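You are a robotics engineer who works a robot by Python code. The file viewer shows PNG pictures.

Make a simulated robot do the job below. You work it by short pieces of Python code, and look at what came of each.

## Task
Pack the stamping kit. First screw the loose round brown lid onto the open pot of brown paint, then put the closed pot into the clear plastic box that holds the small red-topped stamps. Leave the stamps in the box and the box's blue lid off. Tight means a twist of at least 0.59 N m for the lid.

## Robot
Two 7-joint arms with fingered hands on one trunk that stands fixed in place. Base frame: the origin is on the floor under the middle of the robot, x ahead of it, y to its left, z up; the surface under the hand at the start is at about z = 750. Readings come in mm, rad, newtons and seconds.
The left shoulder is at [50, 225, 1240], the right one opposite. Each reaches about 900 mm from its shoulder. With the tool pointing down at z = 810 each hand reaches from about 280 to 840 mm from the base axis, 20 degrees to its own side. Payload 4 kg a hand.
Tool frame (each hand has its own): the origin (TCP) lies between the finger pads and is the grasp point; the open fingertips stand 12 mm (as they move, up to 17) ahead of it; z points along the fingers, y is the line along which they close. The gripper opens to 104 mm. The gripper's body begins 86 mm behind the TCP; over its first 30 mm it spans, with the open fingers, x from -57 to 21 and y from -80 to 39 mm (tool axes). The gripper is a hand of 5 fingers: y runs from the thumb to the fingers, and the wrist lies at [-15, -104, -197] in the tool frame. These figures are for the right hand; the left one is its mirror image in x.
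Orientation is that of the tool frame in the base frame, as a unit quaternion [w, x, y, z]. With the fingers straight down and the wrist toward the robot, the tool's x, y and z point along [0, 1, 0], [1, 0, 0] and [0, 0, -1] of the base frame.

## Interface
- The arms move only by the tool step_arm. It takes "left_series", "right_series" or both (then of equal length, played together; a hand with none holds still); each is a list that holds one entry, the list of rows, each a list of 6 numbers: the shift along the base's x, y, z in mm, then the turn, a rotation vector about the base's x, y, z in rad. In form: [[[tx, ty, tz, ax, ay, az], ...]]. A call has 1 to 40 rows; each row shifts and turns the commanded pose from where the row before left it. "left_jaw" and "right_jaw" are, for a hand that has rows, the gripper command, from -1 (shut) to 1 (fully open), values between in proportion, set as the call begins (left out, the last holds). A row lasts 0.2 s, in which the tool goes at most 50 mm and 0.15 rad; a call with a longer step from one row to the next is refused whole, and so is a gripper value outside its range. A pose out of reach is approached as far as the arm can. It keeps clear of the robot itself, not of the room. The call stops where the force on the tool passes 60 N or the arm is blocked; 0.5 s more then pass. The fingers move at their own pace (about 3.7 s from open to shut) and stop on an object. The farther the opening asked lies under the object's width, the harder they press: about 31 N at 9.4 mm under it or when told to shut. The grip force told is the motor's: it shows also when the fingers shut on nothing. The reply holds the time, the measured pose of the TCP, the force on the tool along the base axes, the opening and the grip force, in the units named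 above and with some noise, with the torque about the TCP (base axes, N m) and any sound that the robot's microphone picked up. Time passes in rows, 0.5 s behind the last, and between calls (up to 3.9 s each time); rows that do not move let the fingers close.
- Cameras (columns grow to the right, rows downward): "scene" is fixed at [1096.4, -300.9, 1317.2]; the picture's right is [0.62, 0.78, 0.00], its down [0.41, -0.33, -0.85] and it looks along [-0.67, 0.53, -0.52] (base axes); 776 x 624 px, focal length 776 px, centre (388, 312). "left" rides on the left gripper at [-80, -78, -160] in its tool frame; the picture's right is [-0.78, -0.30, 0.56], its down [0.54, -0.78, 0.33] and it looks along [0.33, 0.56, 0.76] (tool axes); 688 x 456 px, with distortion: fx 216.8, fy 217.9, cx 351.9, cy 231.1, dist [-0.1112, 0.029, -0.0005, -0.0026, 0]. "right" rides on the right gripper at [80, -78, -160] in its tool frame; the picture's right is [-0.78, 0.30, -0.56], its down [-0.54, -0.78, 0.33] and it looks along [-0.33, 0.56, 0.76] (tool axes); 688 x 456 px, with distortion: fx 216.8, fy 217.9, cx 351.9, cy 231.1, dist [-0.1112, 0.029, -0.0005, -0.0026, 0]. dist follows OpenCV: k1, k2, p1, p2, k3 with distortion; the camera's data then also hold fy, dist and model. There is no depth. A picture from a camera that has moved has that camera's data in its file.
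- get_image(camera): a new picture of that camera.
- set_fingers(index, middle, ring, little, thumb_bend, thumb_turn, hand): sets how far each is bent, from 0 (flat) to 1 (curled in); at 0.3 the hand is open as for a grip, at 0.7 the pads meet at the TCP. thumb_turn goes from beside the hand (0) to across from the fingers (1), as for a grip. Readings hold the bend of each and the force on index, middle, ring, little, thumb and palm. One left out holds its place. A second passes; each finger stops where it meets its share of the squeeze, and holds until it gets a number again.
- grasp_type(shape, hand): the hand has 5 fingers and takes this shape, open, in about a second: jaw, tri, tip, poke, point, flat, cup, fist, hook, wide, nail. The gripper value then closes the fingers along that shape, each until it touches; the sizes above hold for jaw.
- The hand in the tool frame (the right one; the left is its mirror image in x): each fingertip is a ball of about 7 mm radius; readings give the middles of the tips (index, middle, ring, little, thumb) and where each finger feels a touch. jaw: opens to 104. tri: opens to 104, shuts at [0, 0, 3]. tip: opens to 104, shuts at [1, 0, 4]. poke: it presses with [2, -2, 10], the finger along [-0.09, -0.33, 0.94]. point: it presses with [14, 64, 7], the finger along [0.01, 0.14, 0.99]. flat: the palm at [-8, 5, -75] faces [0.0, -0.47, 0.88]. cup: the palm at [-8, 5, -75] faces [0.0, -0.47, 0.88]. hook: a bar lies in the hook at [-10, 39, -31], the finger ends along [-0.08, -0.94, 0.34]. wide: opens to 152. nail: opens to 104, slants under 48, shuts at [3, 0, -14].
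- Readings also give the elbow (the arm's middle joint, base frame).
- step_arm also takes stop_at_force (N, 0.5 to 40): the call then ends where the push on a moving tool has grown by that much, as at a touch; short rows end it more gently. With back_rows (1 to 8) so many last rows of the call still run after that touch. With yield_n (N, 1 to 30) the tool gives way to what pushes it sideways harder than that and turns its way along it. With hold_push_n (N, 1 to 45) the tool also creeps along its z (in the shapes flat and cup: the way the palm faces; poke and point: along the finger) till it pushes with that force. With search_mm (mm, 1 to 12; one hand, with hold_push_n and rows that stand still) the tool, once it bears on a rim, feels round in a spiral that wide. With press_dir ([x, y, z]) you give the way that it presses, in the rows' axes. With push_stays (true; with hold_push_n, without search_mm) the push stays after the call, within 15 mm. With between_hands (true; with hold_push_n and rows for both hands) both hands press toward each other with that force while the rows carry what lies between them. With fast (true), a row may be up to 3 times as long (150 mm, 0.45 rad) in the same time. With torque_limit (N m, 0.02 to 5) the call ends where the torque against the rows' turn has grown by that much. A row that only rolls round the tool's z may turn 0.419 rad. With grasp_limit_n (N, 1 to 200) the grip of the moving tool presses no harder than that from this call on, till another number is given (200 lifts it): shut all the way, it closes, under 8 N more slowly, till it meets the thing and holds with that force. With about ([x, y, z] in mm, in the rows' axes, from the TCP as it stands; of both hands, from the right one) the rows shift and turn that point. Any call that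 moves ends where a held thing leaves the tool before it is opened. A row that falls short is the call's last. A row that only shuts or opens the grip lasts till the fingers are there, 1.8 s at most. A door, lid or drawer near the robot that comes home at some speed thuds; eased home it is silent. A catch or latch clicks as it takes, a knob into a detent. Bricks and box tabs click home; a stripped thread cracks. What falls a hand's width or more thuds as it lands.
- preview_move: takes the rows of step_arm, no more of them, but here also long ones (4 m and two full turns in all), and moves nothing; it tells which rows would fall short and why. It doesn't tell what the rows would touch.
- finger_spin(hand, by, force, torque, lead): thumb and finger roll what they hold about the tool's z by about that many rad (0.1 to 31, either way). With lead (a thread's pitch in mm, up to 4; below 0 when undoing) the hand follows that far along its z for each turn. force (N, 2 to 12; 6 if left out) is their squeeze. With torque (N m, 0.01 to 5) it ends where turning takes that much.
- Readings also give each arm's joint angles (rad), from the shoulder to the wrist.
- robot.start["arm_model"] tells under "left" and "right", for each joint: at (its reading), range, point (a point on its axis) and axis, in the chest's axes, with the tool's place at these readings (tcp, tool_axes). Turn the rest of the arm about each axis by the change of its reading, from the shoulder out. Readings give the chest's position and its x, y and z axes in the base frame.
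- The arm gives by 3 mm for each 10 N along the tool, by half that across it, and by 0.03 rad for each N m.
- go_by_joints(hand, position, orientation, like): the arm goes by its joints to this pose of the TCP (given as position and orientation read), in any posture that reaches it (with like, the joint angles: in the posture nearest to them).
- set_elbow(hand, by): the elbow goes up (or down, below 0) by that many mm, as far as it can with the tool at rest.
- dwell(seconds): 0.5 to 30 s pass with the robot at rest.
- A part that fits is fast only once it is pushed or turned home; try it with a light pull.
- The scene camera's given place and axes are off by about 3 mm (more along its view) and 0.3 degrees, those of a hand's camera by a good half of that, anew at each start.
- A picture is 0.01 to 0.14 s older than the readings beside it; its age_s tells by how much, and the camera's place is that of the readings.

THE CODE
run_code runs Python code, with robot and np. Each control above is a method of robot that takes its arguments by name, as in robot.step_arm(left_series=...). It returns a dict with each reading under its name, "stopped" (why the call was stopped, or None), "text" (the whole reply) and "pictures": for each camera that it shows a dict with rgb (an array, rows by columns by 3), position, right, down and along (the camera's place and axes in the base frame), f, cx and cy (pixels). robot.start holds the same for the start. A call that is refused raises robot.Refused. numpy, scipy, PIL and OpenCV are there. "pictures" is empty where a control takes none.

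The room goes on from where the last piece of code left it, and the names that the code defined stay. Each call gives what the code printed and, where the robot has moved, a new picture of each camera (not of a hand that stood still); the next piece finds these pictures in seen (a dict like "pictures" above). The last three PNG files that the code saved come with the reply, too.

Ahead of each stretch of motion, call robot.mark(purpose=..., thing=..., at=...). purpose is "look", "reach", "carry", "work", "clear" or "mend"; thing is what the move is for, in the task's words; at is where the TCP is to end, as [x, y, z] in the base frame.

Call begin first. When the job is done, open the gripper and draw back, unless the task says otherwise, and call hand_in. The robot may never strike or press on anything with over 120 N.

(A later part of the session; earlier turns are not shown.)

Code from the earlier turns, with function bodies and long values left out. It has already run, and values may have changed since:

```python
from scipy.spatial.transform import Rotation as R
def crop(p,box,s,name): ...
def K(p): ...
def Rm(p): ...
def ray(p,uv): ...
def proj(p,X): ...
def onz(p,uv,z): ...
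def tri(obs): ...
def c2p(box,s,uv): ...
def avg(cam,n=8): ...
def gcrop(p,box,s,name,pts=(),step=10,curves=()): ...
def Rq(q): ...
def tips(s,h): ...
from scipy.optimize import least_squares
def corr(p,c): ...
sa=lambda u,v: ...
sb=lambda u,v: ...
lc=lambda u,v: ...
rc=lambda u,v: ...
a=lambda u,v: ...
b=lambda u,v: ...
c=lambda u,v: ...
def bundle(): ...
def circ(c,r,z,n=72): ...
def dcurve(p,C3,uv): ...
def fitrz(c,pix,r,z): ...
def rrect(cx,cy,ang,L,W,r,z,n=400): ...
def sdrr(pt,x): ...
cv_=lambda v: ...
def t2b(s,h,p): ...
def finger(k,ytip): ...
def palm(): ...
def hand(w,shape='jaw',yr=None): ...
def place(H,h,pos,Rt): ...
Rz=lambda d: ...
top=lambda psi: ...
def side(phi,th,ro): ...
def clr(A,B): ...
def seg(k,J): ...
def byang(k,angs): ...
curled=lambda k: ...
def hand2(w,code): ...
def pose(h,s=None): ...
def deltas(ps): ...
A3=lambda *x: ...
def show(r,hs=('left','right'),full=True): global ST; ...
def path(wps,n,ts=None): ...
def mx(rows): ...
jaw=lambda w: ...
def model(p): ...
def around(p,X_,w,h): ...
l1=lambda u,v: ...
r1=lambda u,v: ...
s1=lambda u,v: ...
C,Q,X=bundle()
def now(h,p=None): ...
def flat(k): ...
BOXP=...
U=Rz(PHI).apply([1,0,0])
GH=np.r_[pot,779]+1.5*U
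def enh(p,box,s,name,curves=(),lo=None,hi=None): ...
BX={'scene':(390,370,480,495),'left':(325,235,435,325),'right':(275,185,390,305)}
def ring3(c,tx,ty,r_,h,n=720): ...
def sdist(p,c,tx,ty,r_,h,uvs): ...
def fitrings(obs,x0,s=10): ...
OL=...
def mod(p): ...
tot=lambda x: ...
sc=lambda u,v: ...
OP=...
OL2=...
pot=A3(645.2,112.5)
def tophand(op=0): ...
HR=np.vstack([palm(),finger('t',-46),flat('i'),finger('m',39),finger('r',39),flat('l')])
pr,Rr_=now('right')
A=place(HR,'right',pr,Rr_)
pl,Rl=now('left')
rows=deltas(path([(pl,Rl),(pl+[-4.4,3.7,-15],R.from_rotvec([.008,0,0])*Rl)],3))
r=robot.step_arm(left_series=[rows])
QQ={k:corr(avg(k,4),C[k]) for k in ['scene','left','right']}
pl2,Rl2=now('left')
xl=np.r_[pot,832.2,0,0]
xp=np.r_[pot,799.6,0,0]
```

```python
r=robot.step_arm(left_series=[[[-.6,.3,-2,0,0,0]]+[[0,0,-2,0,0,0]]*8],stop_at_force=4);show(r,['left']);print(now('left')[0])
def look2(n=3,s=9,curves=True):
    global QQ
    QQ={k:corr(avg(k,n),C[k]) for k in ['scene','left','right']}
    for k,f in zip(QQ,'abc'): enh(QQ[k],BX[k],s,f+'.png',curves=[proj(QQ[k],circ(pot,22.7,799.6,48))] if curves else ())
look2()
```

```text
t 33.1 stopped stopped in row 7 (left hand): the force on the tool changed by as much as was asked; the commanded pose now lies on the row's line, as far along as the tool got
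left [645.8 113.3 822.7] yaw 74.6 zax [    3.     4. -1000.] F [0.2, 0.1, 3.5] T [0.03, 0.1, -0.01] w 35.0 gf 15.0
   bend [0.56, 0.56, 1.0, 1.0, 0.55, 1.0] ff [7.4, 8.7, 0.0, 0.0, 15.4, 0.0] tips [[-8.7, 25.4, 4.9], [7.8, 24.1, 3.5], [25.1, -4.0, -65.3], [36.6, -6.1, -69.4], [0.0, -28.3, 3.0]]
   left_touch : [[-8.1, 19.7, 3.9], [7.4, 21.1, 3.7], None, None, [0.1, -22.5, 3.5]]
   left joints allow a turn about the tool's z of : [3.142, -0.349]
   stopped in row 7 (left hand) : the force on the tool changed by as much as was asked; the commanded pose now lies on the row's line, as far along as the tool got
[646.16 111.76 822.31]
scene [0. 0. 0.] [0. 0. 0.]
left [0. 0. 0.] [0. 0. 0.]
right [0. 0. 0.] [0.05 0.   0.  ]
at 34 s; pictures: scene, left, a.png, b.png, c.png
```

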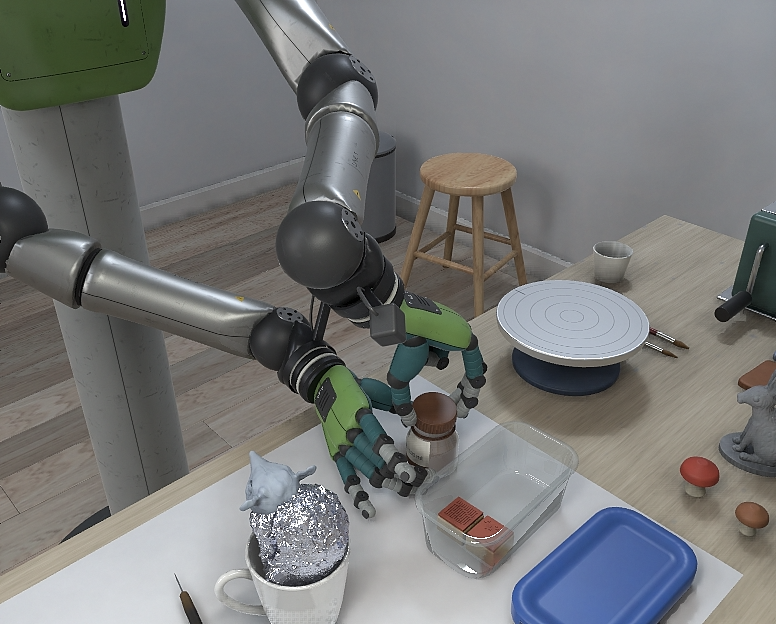

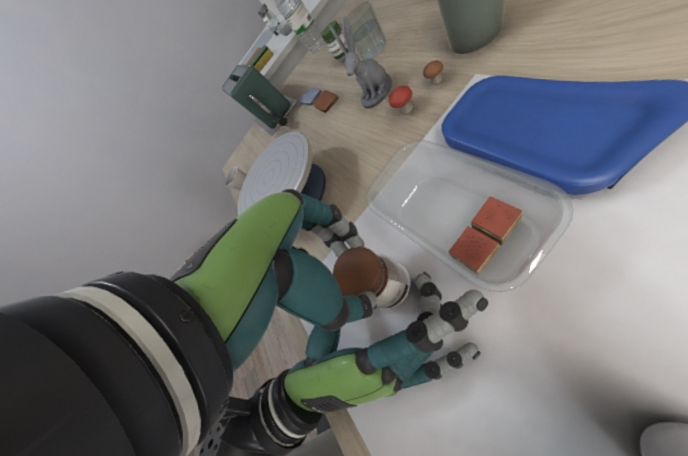

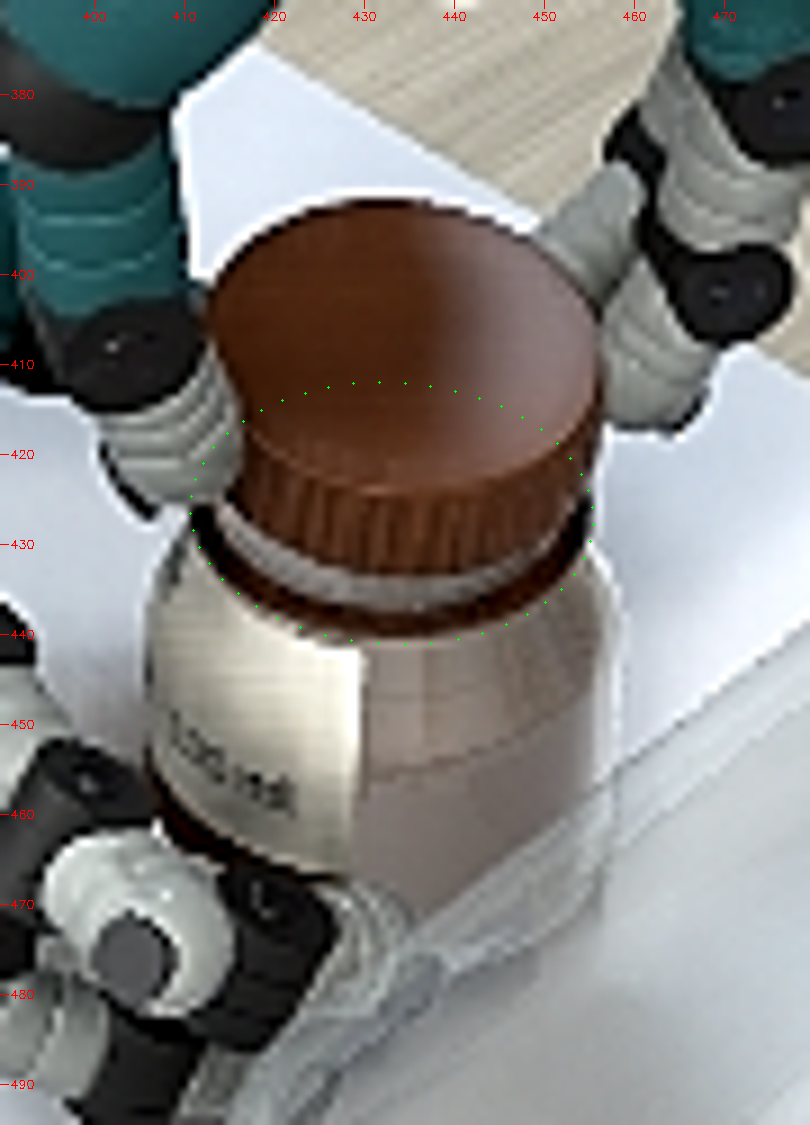

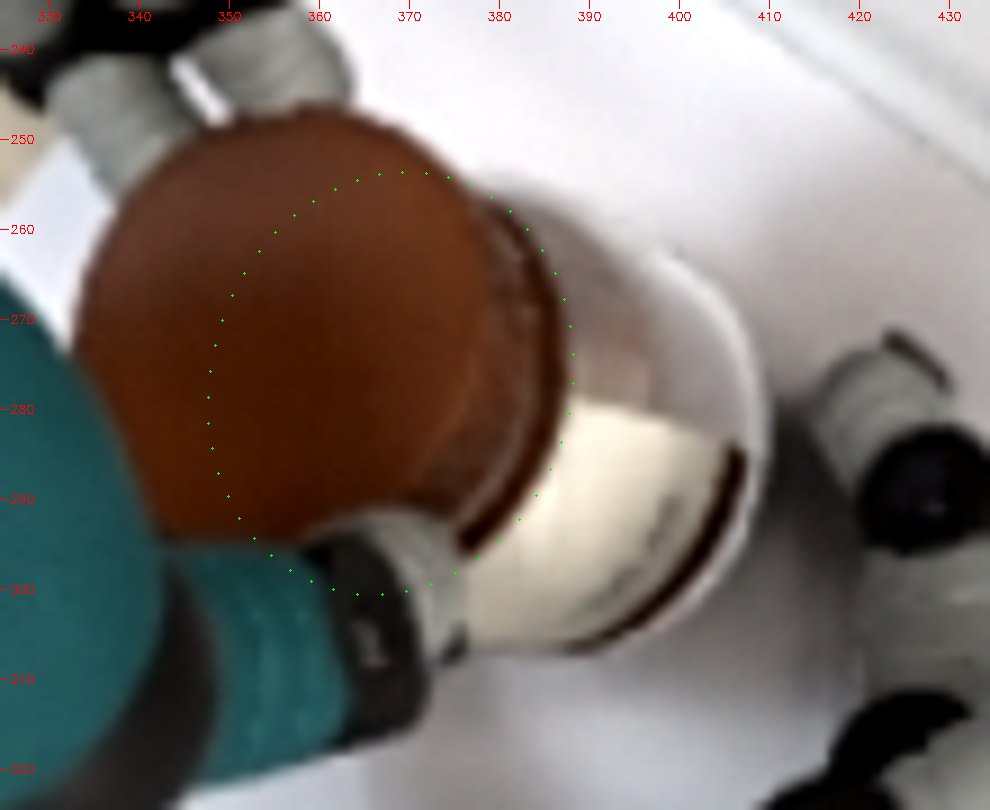

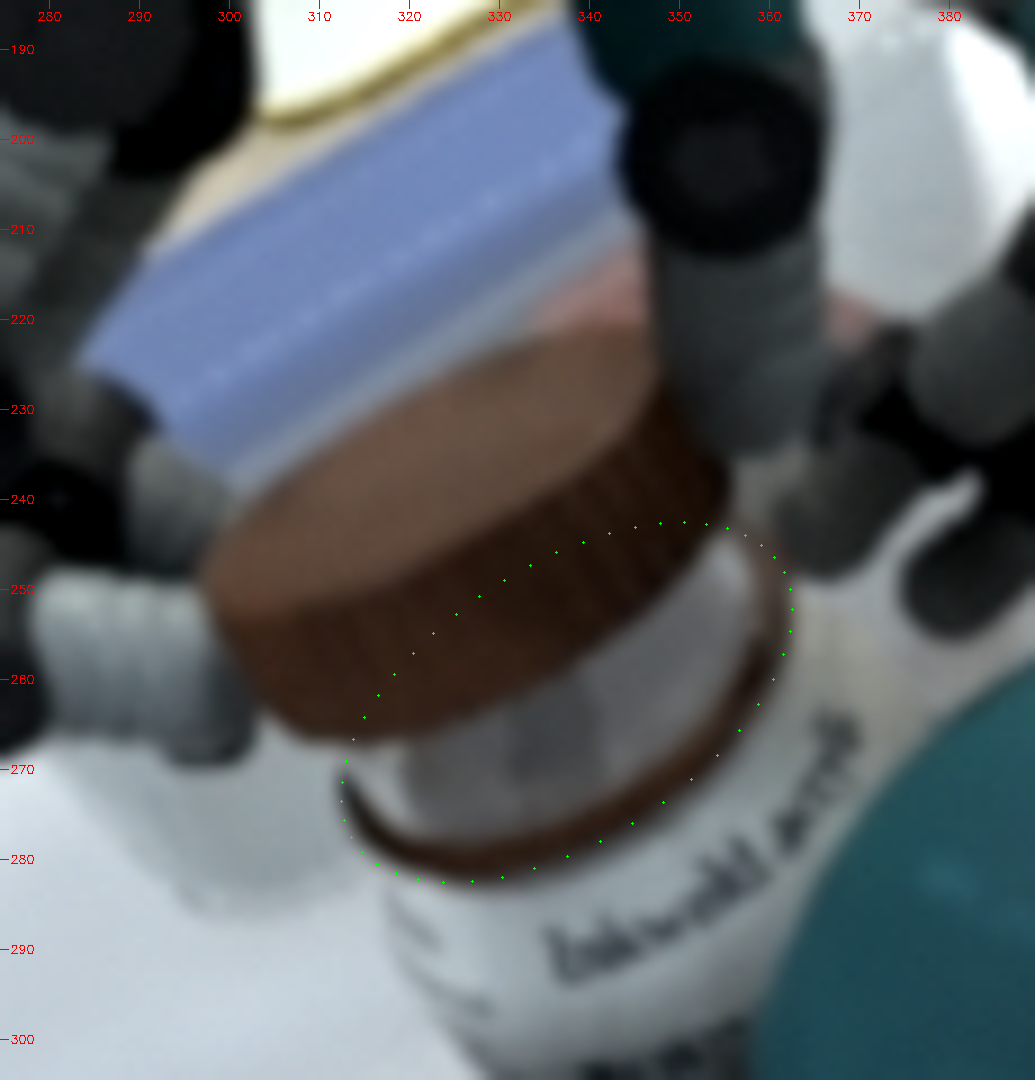

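```python
OL=[('scene',22.3,0,[(215,295),(280,228),(390,198),(510,230),(585,295),(590,405),(520,470),(410,492),(300,465)]),
('scene',22.6,-13.3,[(290,552),(400,577),(510,552),(580,490)]),
('left',22.3,0,[(75,325),(105,225),(190,135),(310,102),(400,128),(480,330),(440,440)]),
('right',22.3,0,[(199,575),(250,485),(380,402),(510,343),(610,322),(270,620),(400,578),(540,500),(630,425)]),
('right',22.6,-13.3,[(340,745),(470,712),(590,650),(690,565)])]
xl=fitrings(OL,np.r_[pot,825,0,0],9)
OP=[('scene',22.7,0,[(187,500),(213,572),(285,622),(393,643),(497,622),(568,570),(593,500)]),
('left',22.7,0,[(492,200),(545,260),(567,360),(545,455),(485,538)]),
('right',22.7,0,[(338,798),(372,860),(472,892),(590,860),(706,778),(776,680),(792,598)])]
f=lambda x:np.concatenate([sdist(QQ[k],np.r_[x,799.6],0,0,r_,h,[np.array(c2p(BX[k],9,q)) for q in pts]) for k,r_,h,pts in OP])
print(least_squares(f,pot).x, 'lid bottom centre',ring3(xl[:3],xl[3],xl[4],1,-13.3).mean(0))
```

```text
[647.21 111.8  825.22] [ 6.48 -2.82] rms 0.42
[644.42 112.81] lid bottom centre [645.71 112.45 812.02]
at 34 s; pictures: none, as the robot has not moved
```

```python
pot=A3(644.5,112.8)
robot.mark(purpose='mend',thing='round brown lid: centre it on the neck',at=[644.5,112.3,825.5])
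r=robot.step_arm(left_series=[[[-.4,.1,2,0,0,0],[-1.3,.4,1.2,0,0,0]]]);show(r,['left']);print(now('left')[0])
look2()
```

```text
t 34.7 stopped None
left [644.8 114.1 824.5] yaw 74.6 zax [    4.     1. -1000.] F [0.9, 0.2, -0.6] T [-0.02, 0.01, 0.0] w 34.9 gf 15.1
   bend [0.56, 0.56, 1.0, 1.0, 0.55, 1.0] ff [8.1, 7.4, 0.0, 0.0, 14.8, 0.0] tips [[-8.7, 23.9, 4.3], [7.8, 24.1, 3.5], [25.1, -4.0, -65.3], [36.6, -6.1, -69.4], [0.0, -28.3, 3.0]]
   left_touch : [[-7.7, 20.6, 4.9], [7.6, 21.1, 4.5], None, None, [1.3, -23.2, 3.1]]
   left joints allow a turn about the tool's z of : [3.142, -0.524]
[644.61 113.08 825.04]
scene [0. 0. 0.] [0. 0. 0.]
left [0.   0.   0.05] [0. 0. 0.]
right [0. 0. 0.] [0. 0. 0.]
at 36 s; pictures: scene, a.png, b.png, c.png
```

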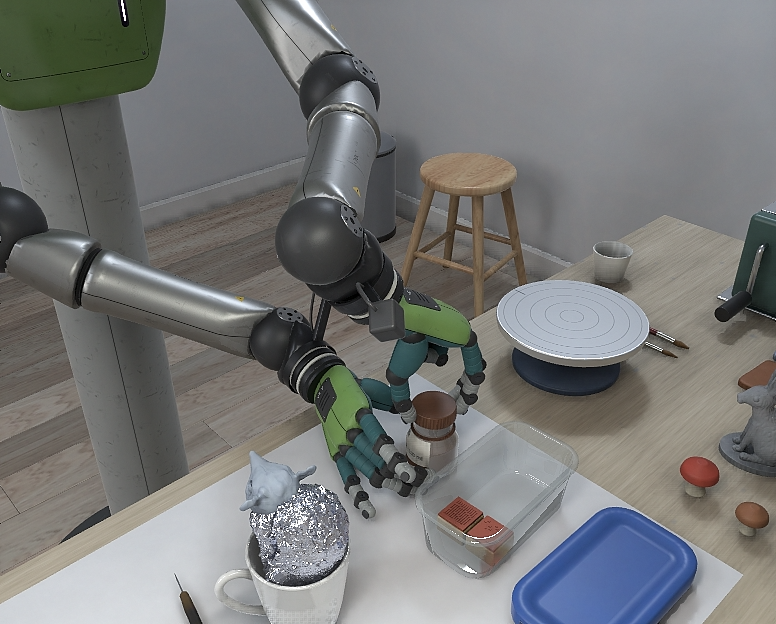

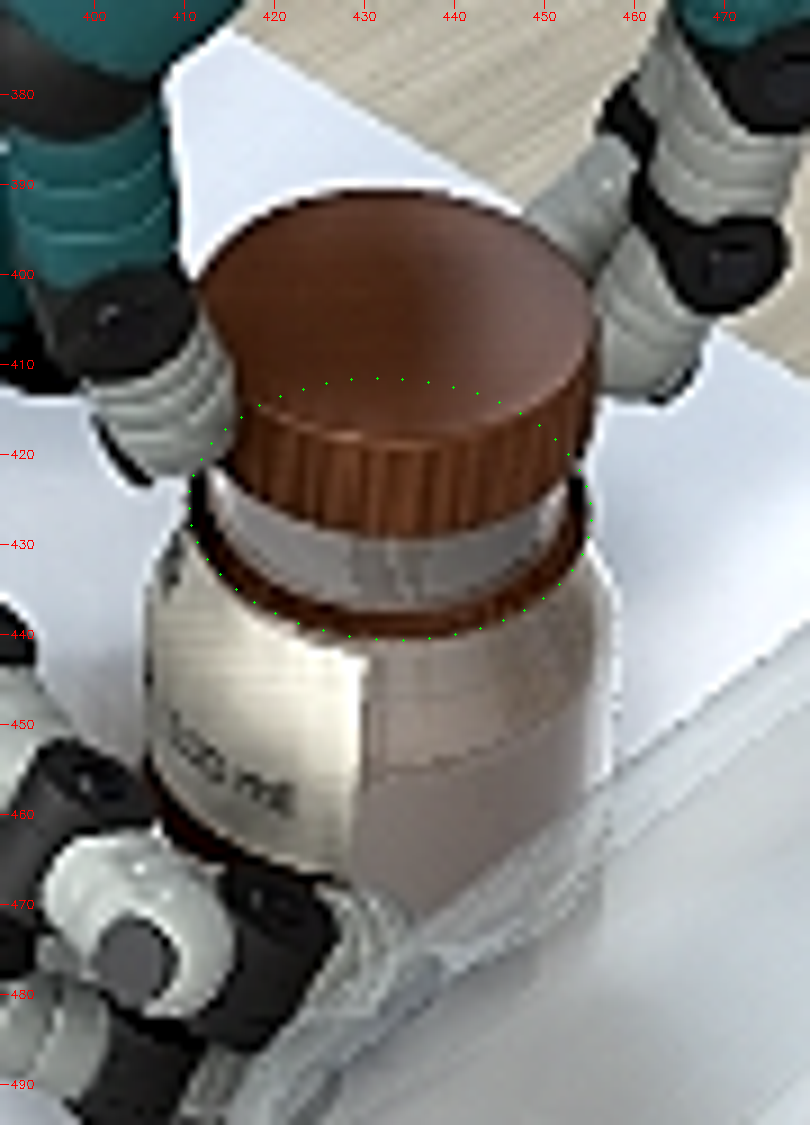

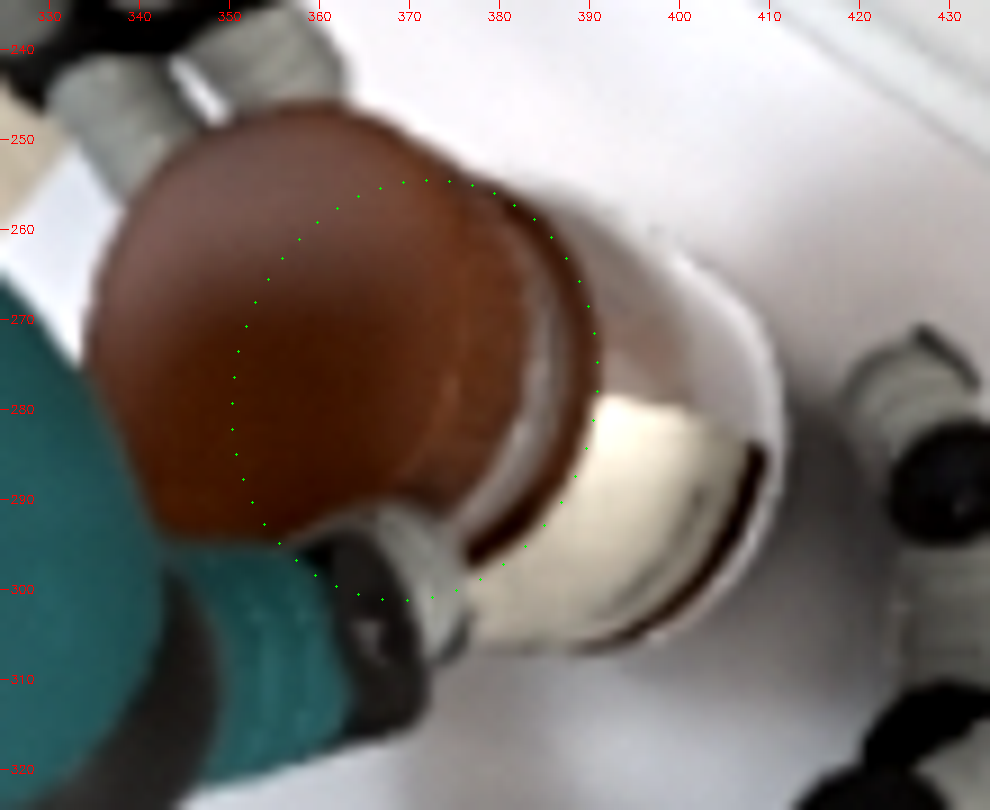

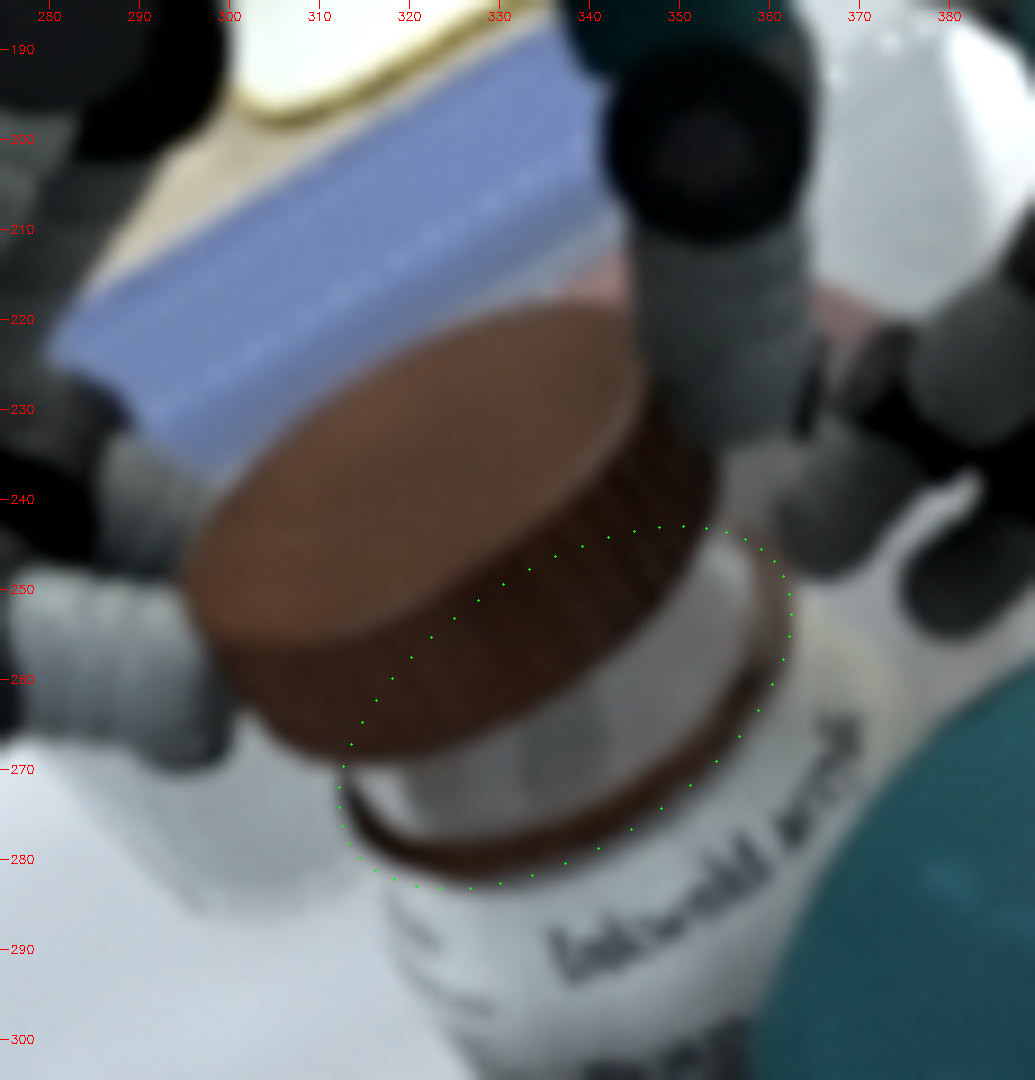

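```python
OL=[('scene',22.3,0,[(205,278),(280,215),(390,187),(510,217),(580,278),(580,365),(510,418),(400,441),(290,418)]),
('scene',22.6,-13.3,[(285,512),(395,540),(505,517),(580,455)]),
('left',22.3,0,[(85,325),(112,225),(190,135),(310,100),(385,120),(463,300),(425,430)]),
('left',22.6,-13.3,[(527,350),(500,450)]),
('right',22.3,0,[(182,590),(230,495),(350,390),(470,322),(580,298),(270,650),(400,612),(540,520),(625,420)]),
('right',22.6,-13.3,[(330,765),(470,738),(590,670),(685,565)])]
xl=fitrings(OL,np.r_[pot,828,0,0],9)
OP=[('scene',22.7,0,[(187,500),(213,572),(285,622),(393,643),(497,622),(568,570),(593,500)]),
('left',22.7,0,[(520,203),(578,265),(602,360),(578,460),(510,545)]),
('right',22.7,0,[(338,798),(372,860),(472,892),(590,860),(706,778),(776,680),(792,598)])]
f=lambda x:np.concatenate([sdist(QQ[k],np.r_[x,799.6],0,0,r_,h,[np.array(c2p(BX[k],9,q)) for q in pts]) for k,r_,h,pts in OP])
print(least_squares(f,pot).x, 'lid bottom centre',ring3(xl[:3],xl[3],xl[4],1,-13.3).mean(0))
```

```text
[644.3  113.58 827.07] [0.57 1.09] rms 0.72
[644.52 112.76] lid bottom centre [644.17 113.32 813.77]
at 36 s; pictures: none, as the robot has not moved
```

```python
robot.mark(purpose='carry',thing='round brown lid onto the pot',at=[644.5,112.5,817.])
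r=robot.step_arm(left_series=[[[0,-.5,-1.5,0,0,0]]+[[0,0,-1.5,0,0,0]]*9],stop_at_force=3);show(r,['left']);print(now('left')[0])
look2()
```

```text
t 37.5 stopped stopped in row 7 (left hand): the force on the tool changed by as much as was asked; the commanded pose now lies on the row's line, as far along as the tool got
left [643.9 113.8 819.7] yaw 74.6 zax [    4.     3. -1000.] F [-0.2, -0.8, 1.2] T [0.05, -0.02, 0.0] w 35.5 gf 14.8
   bend [0.56, 0.56, 1.0, 1.0, 0.55, 1.0] ff [8.6, 7.2, 0.1, 0.0, 15.5, 0.0] tips [[-8.3, 24.0, 3.7], [7.8, 24.1, 3.5], [25.1, -4.0, -65.3], [36.6, -6.1, -69.4], [0.0, -28.3, 3.0]]
   left_touch : [[-7.1, 20.0, 3.6], [7.7, 20.8, 4.4], None, None, [-0.7, -23.3, 1.3]]
   left joints allow a turn about the tool's z of : [3.142, -0.349]
   stopped in row 7 (left hand) : the force on the tool changed by as much as was asked; the commanded pose now lies on the row's line, as far along as the tool got
[644.17 113.34 817.16]
scene [0. 0. 0.] [0. 0. 0.]
left [0. 0. 0.] [0. 0. 0.]
right [0. 0. 0.] [0. 0. 0.]
at 38 s; pictures: scene, left, a.png, b.png, c.png
```

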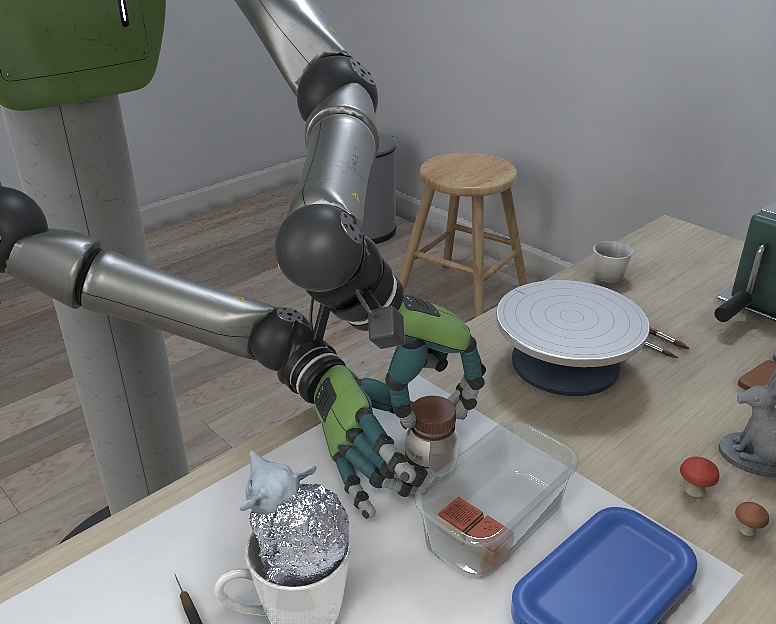

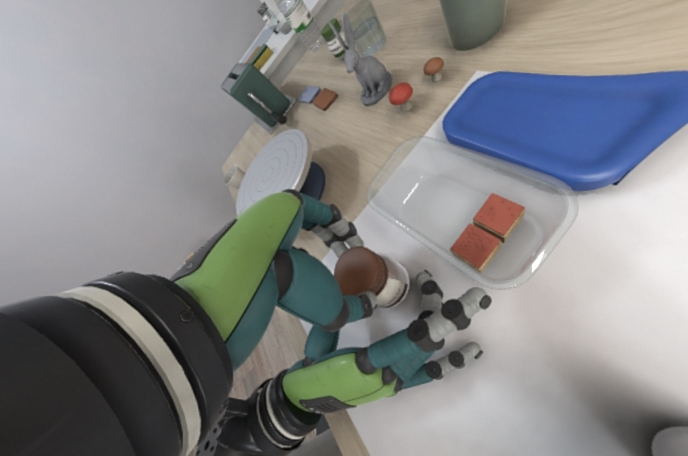

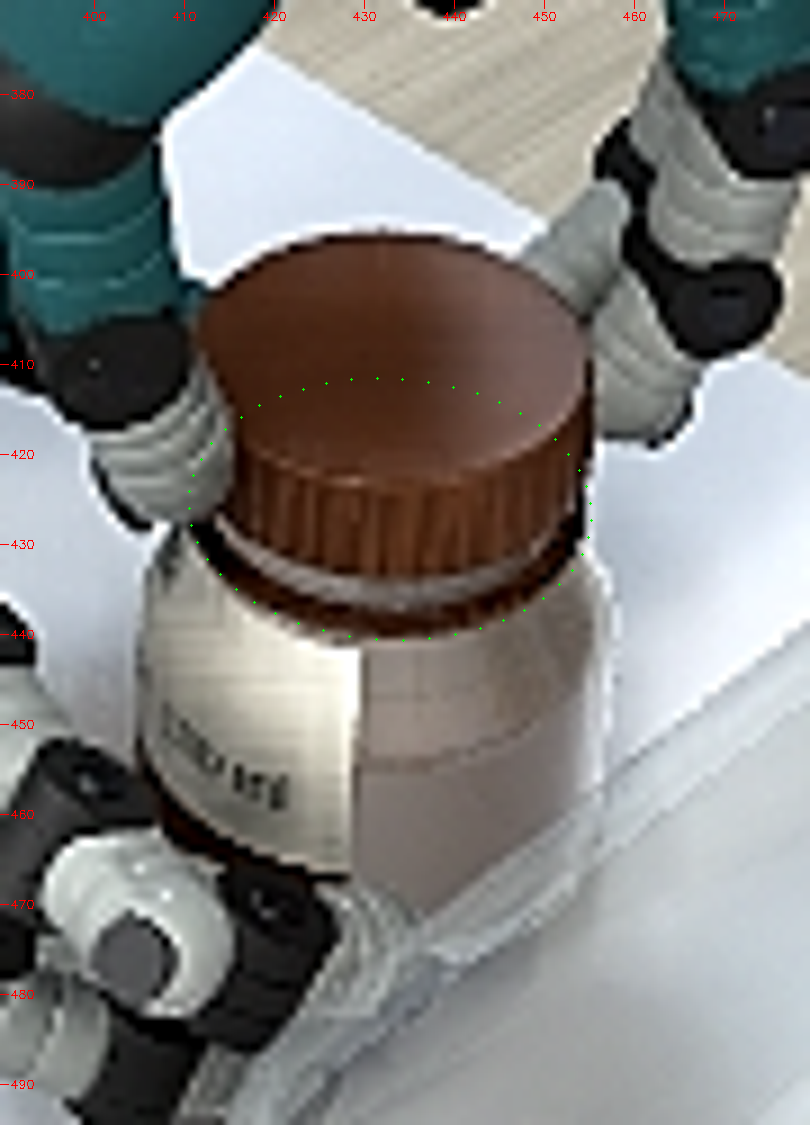

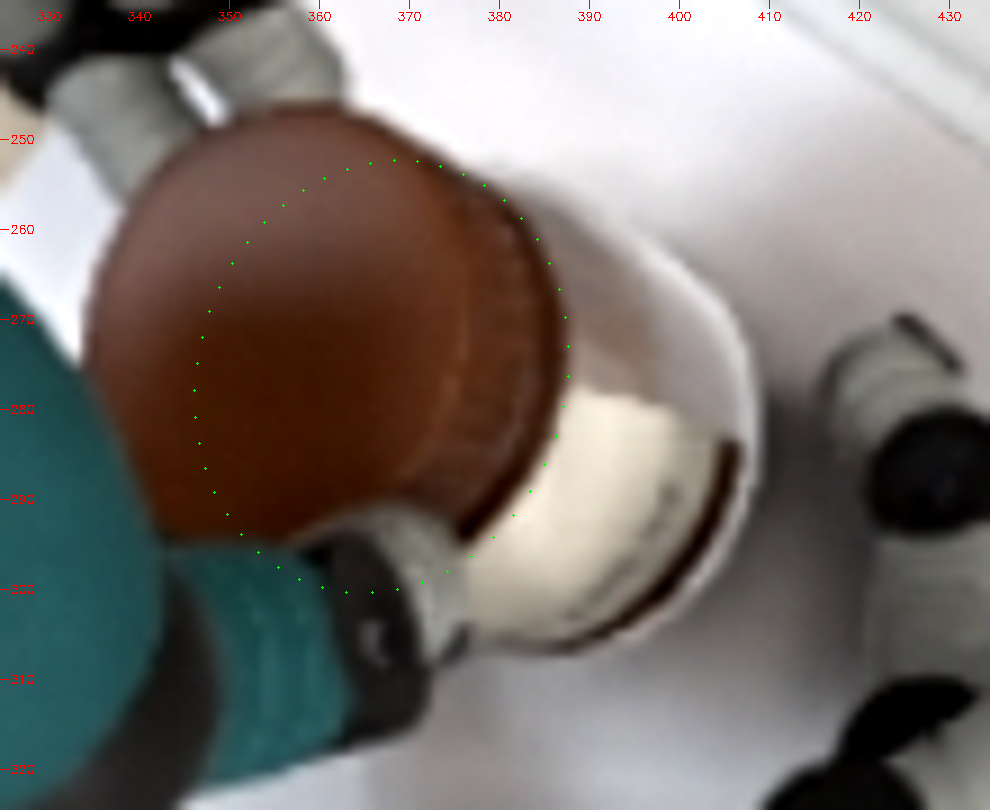

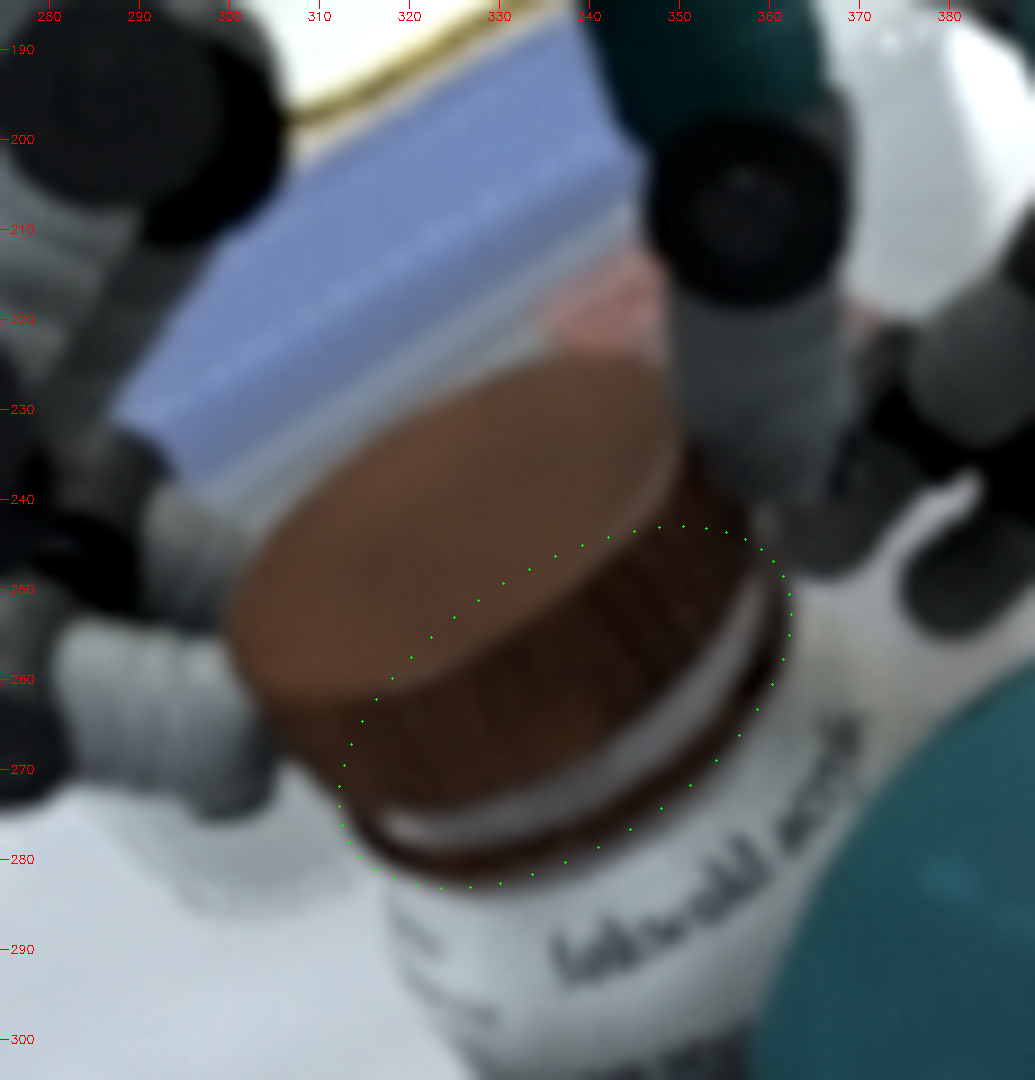

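```python
robot.mark(purpose='work',thing='round brown lid: screw it on',at=[644.2,113.,816.])
def turn(deg,step=.145):
    n=int(np.ceil(abs(np.radians(deg))/step));return [[0,0,0,0,0,float(np.radians(deg)/n)]]*n
r=robot.step_arm(left_series=[turn(-48)],hold_push_n=7,grasp_limit_n=22,torque_limit=.3);show(r);print(now('left')[0])
look2(s=6)
```

```text
t 40.1 stopped None
left [644.3 112.4 817.8] yaw 26.8 zax [   11.    -2. -1000.] F [-0.3, 0.4, 7.4] T [-0.02, -0.01, 0.03] w 34.8 gf 22.2
   bend [0.57, 0.57, 1.0, 1.0, 0.55, 1.0] ff [12.0, 11.3, 0.0, 0.0, 22.8, 0.1] tips [[-8.3, 24.0, 3.7], [8.6, 23.9, 3.7], [25.1, -4.0, -65.3], [36.6, -6.1, -69.4], [-0.9, -27.9, 2.7]]
right [651.2 110.7 780. ] yaw -46.1 zax [ 724.  575. -381.] F [0.9, 0.1, 0.9] T [-0.01, -0.02, -0.02] w 129.4 gf 0.0
   bend [0.0, 0.45, 0.45, 0.0, 0.36, 0.97] ff [0.0, 0.0, 0.0, 0.1, 0.0, 0.0] tips [[12.1, 97.1, -23.5], [-11.2, 39.0, 3.8], [-28.0, 39.6, -0.2], [-54.7, 76.5, -37.8], [1.8, -46.6, 2.7]]
   left_touch : [[-6.7, 19.9, 4.3], [8.2, 20.1, 3.1], None, None, [0.9, -22.7, 1.9]]
   left joints allow a turn about the tool's z of : [2.269, -1.222]
[643.87 113.58 817.18]
scene [0. 0. 0.] [0. 0. 0.]
left [0. 0. 0.] [0.05 0.05 0.05]
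right [0. 0. 0.] [0.05 0.   0.  ]
at 41 s; pictures: scene, left, a.png, b.png, c.png
```

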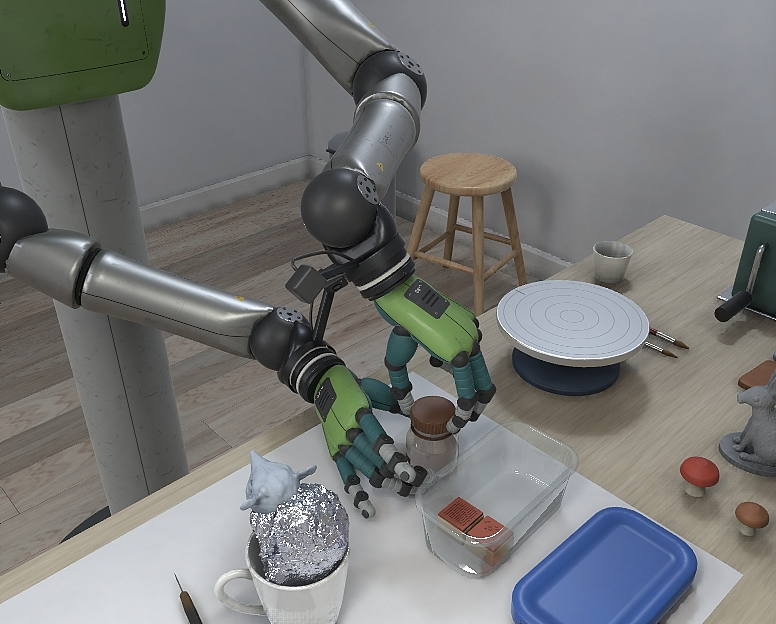

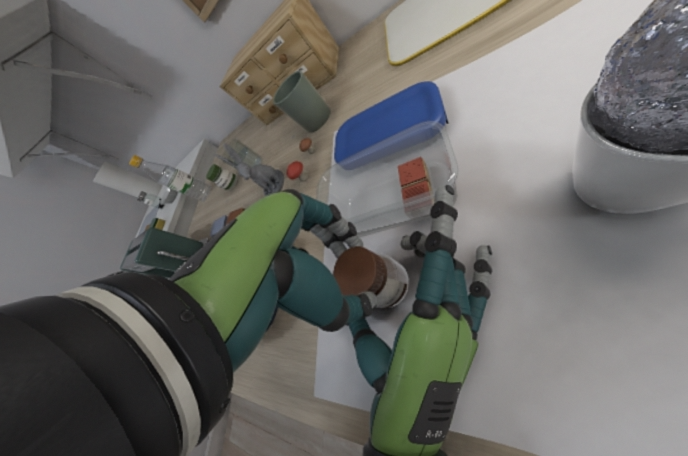

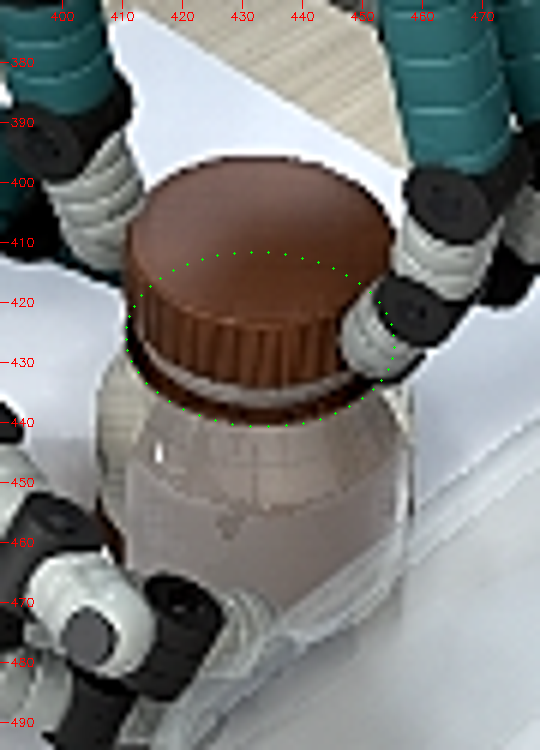

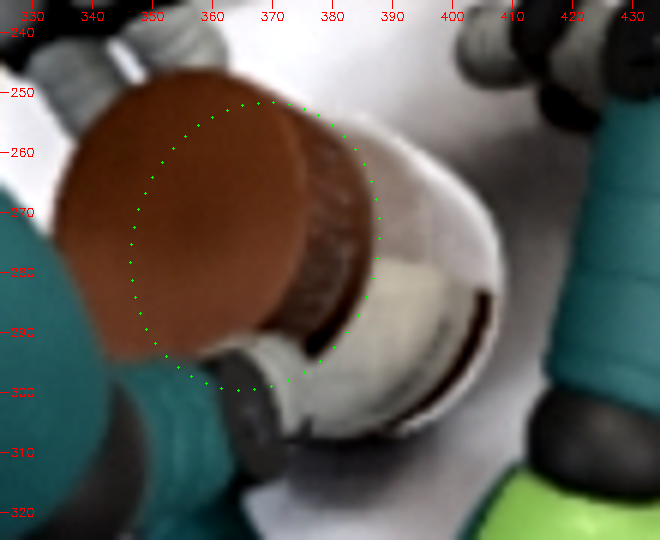

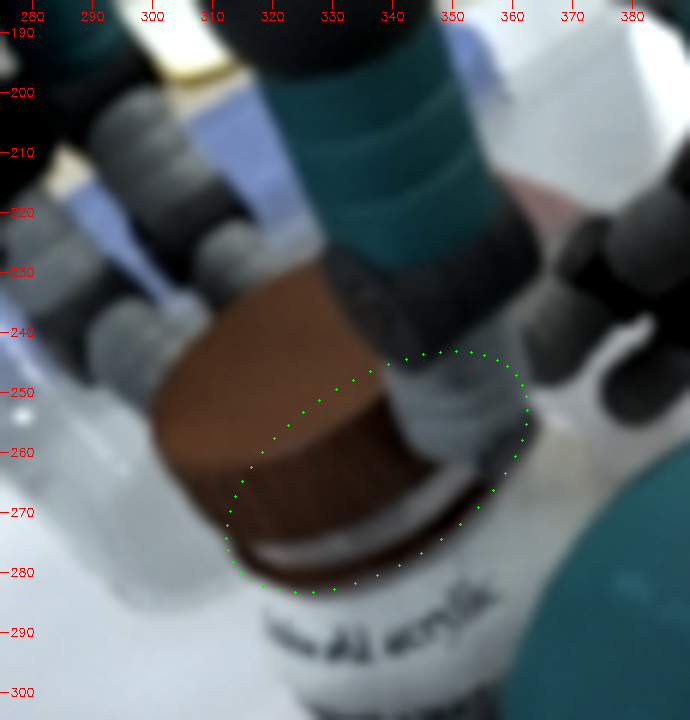

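```python
pot=A3(644.2,112.8)
pr,Rr_=now('right');tg=np.r_[pot,780.]+U*0.5+[.5,-.5,0]
rows=deltas(path([(pr,Rr_),(tg,Rz(1.5)*Rr_)],2));t=robot.preview_move(right_series=[rows])['text'];print(pr,tg,t)
if t.startswith('every'):
    robot.mark(purpose='reach',thing='pot of brown paint: hold it against turning',at=[float(x) for x in tg])
    r=robot.step_arm(right_series=[rows],grasp_limit_n=200);show(r);print(now('right')[0])
```

```text
[652.05 108.95 779.79] [645.09 112.61 780.  ] every row is in reach
right fingertips at the last pose, as now bent (base frame): [[696.0, 39.0, 821.0], [673.0, 85.0, 777.0], [669.0, 75.0, 763.0], [664.0, 17.0, 762.0], [615.0, 148.0, 770.0]]
t 45.7 stopped None
left [644.4 112.1 817.9] yaw 26.9 zax [   11.    -2. -1000.] F [-0.1, 0.0, 6.6] T [-0.03, 0.04, 0.03] w 34.7 gf 22.4
   bend [0.57, 0.57, 1.0, 1.0, 0.55, 1.0] ff [11.5, 11.3, 0.1, 0.0, 21.9, 0.1] tips [[-8.3, 24.0, 3.7], [8.6, 23.9, 3.7], [25.1, -4.0, -65.3], [36.6, -6.1, -69.4], [1.6, -28.4, 2.4]]
right [644.  114.2 780. ] yaw -44.8 zax [ 711.  590. -382.] F [0.2, -0.3, -0.5] T [0.01, 0.0, -0.01] w 129.4 gf 0.0
   bend [0.0, 0.45, 0.45, 0.0, 0.36, 0.97] ff [0.0, 0.0, 0.1, 0.1, 0.0, 0.0] tips [[12.1, 97.1, -23.5], [-11.2, 39.0, 3.8], [-28.0, 39.6, -0.2], [-54.7, 76.5, -37.8], [1.8, -46.6, 2.7]]
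   left_touch : [[-7.4, 20.0, 3.4], [7.4, 19.9, 2.5], None, None, [1.3, -24.0, 3.5]]
   right joints allow a turn about the tool's z of : [0.175, 0.0]
[644.5  113.57 780.41]
at 46 s; pictures: scene, right
```

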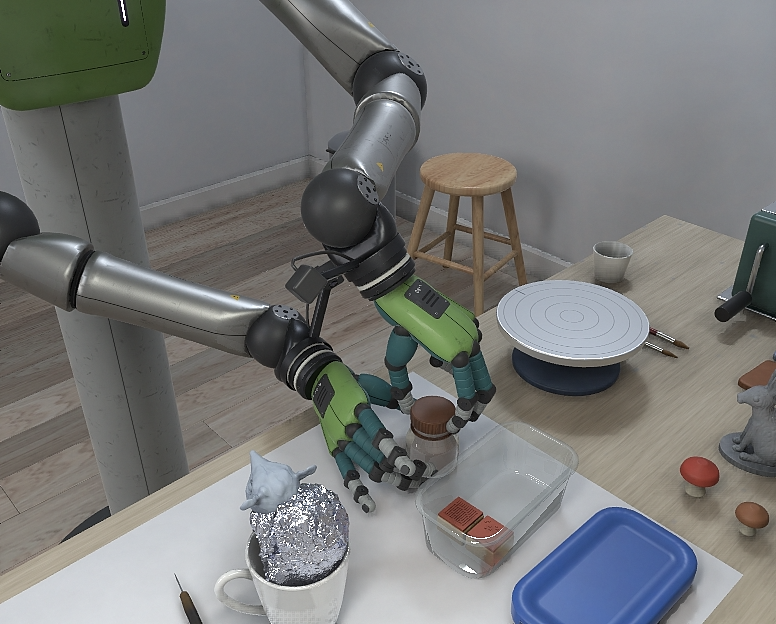

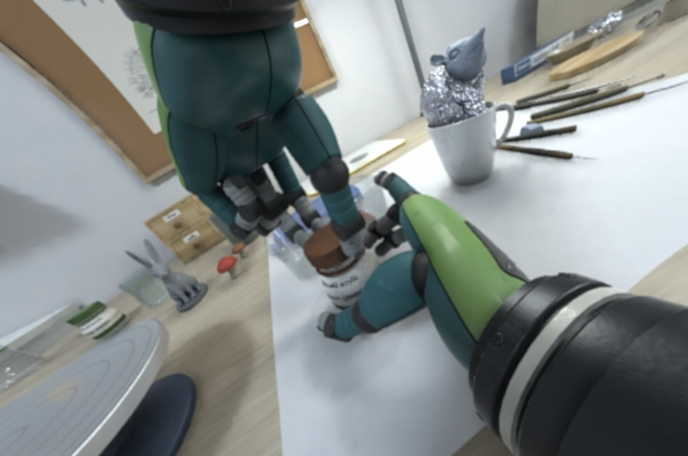

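```python
r=robot.set_fingers(middle=.66,ring=.63,thumb_bend=.66,hand='right');show(r)
look2(n=2,s=6)
```

```text
t 51.0 stopped None
left [646.4 111.4 818.3] yaw 26.8 zax [   13.    -1. -1000.] F [4.9, -0.9, 6.4] T [0.02, -0.03, -0.04] w 34.1 gf 21.8
   bend [0.57, 0.56, 1.0, 1.0, 0.57, 1.0] ff [13.0, 12.4, 0.1, 0.0, 20.9, 0.1] tips [[-9.0, 24.4, 4.9], [9.0, 25.0, 4.2], [25.1, -4.0, -65.3], [36.6, -6.1, -69.4], [0.6, -27.4, 2.9]]
right [641.7 114.2 779.2] yaw -44.6 zax [ 710.  592. -381.] F [-6.7, -0.6, 1.9] T [-0.21, -0.14, -0.01] w 113.2 gf 18.8
   bend [0.0, 0.5, 0.55, 0.0, 0.35, 0.97] ff [0.1, 9.4, 7.5, 0.1, 19.9, 0.0] tips [[12.1, 97.1, -23.5], [-11.6, 30.1, 8.0], [-28.0, 25.1, 1.7], [-54.7, 76.5, -37.8], [6.4, -28.0, 6.8]]
   left_mean force : [2.25, -0.68, 6.65]
   left_touch : [[-7.2, 20.2, 3.9], [7.6, 20.5, 3.9], None, None, [0.8, -22.9, 2.7]]
   right_mean force : [-2.51, -0.46, 0.59]
   right_touch : [None, [-10.9, 26.2, 7.5], [-26.2, 22.0, 3.2], None, [5.3, -24.0, 5.2]]
scene [0. 0. 0.] [0. 0. 0.]
left [0.   0.   0.05] [0.   0.05 0.05]
right [0.   0.05 0.  ] [0. 0. 0.]
at 52 s; pictures: scene, right, a.png, b.png, c.png
```

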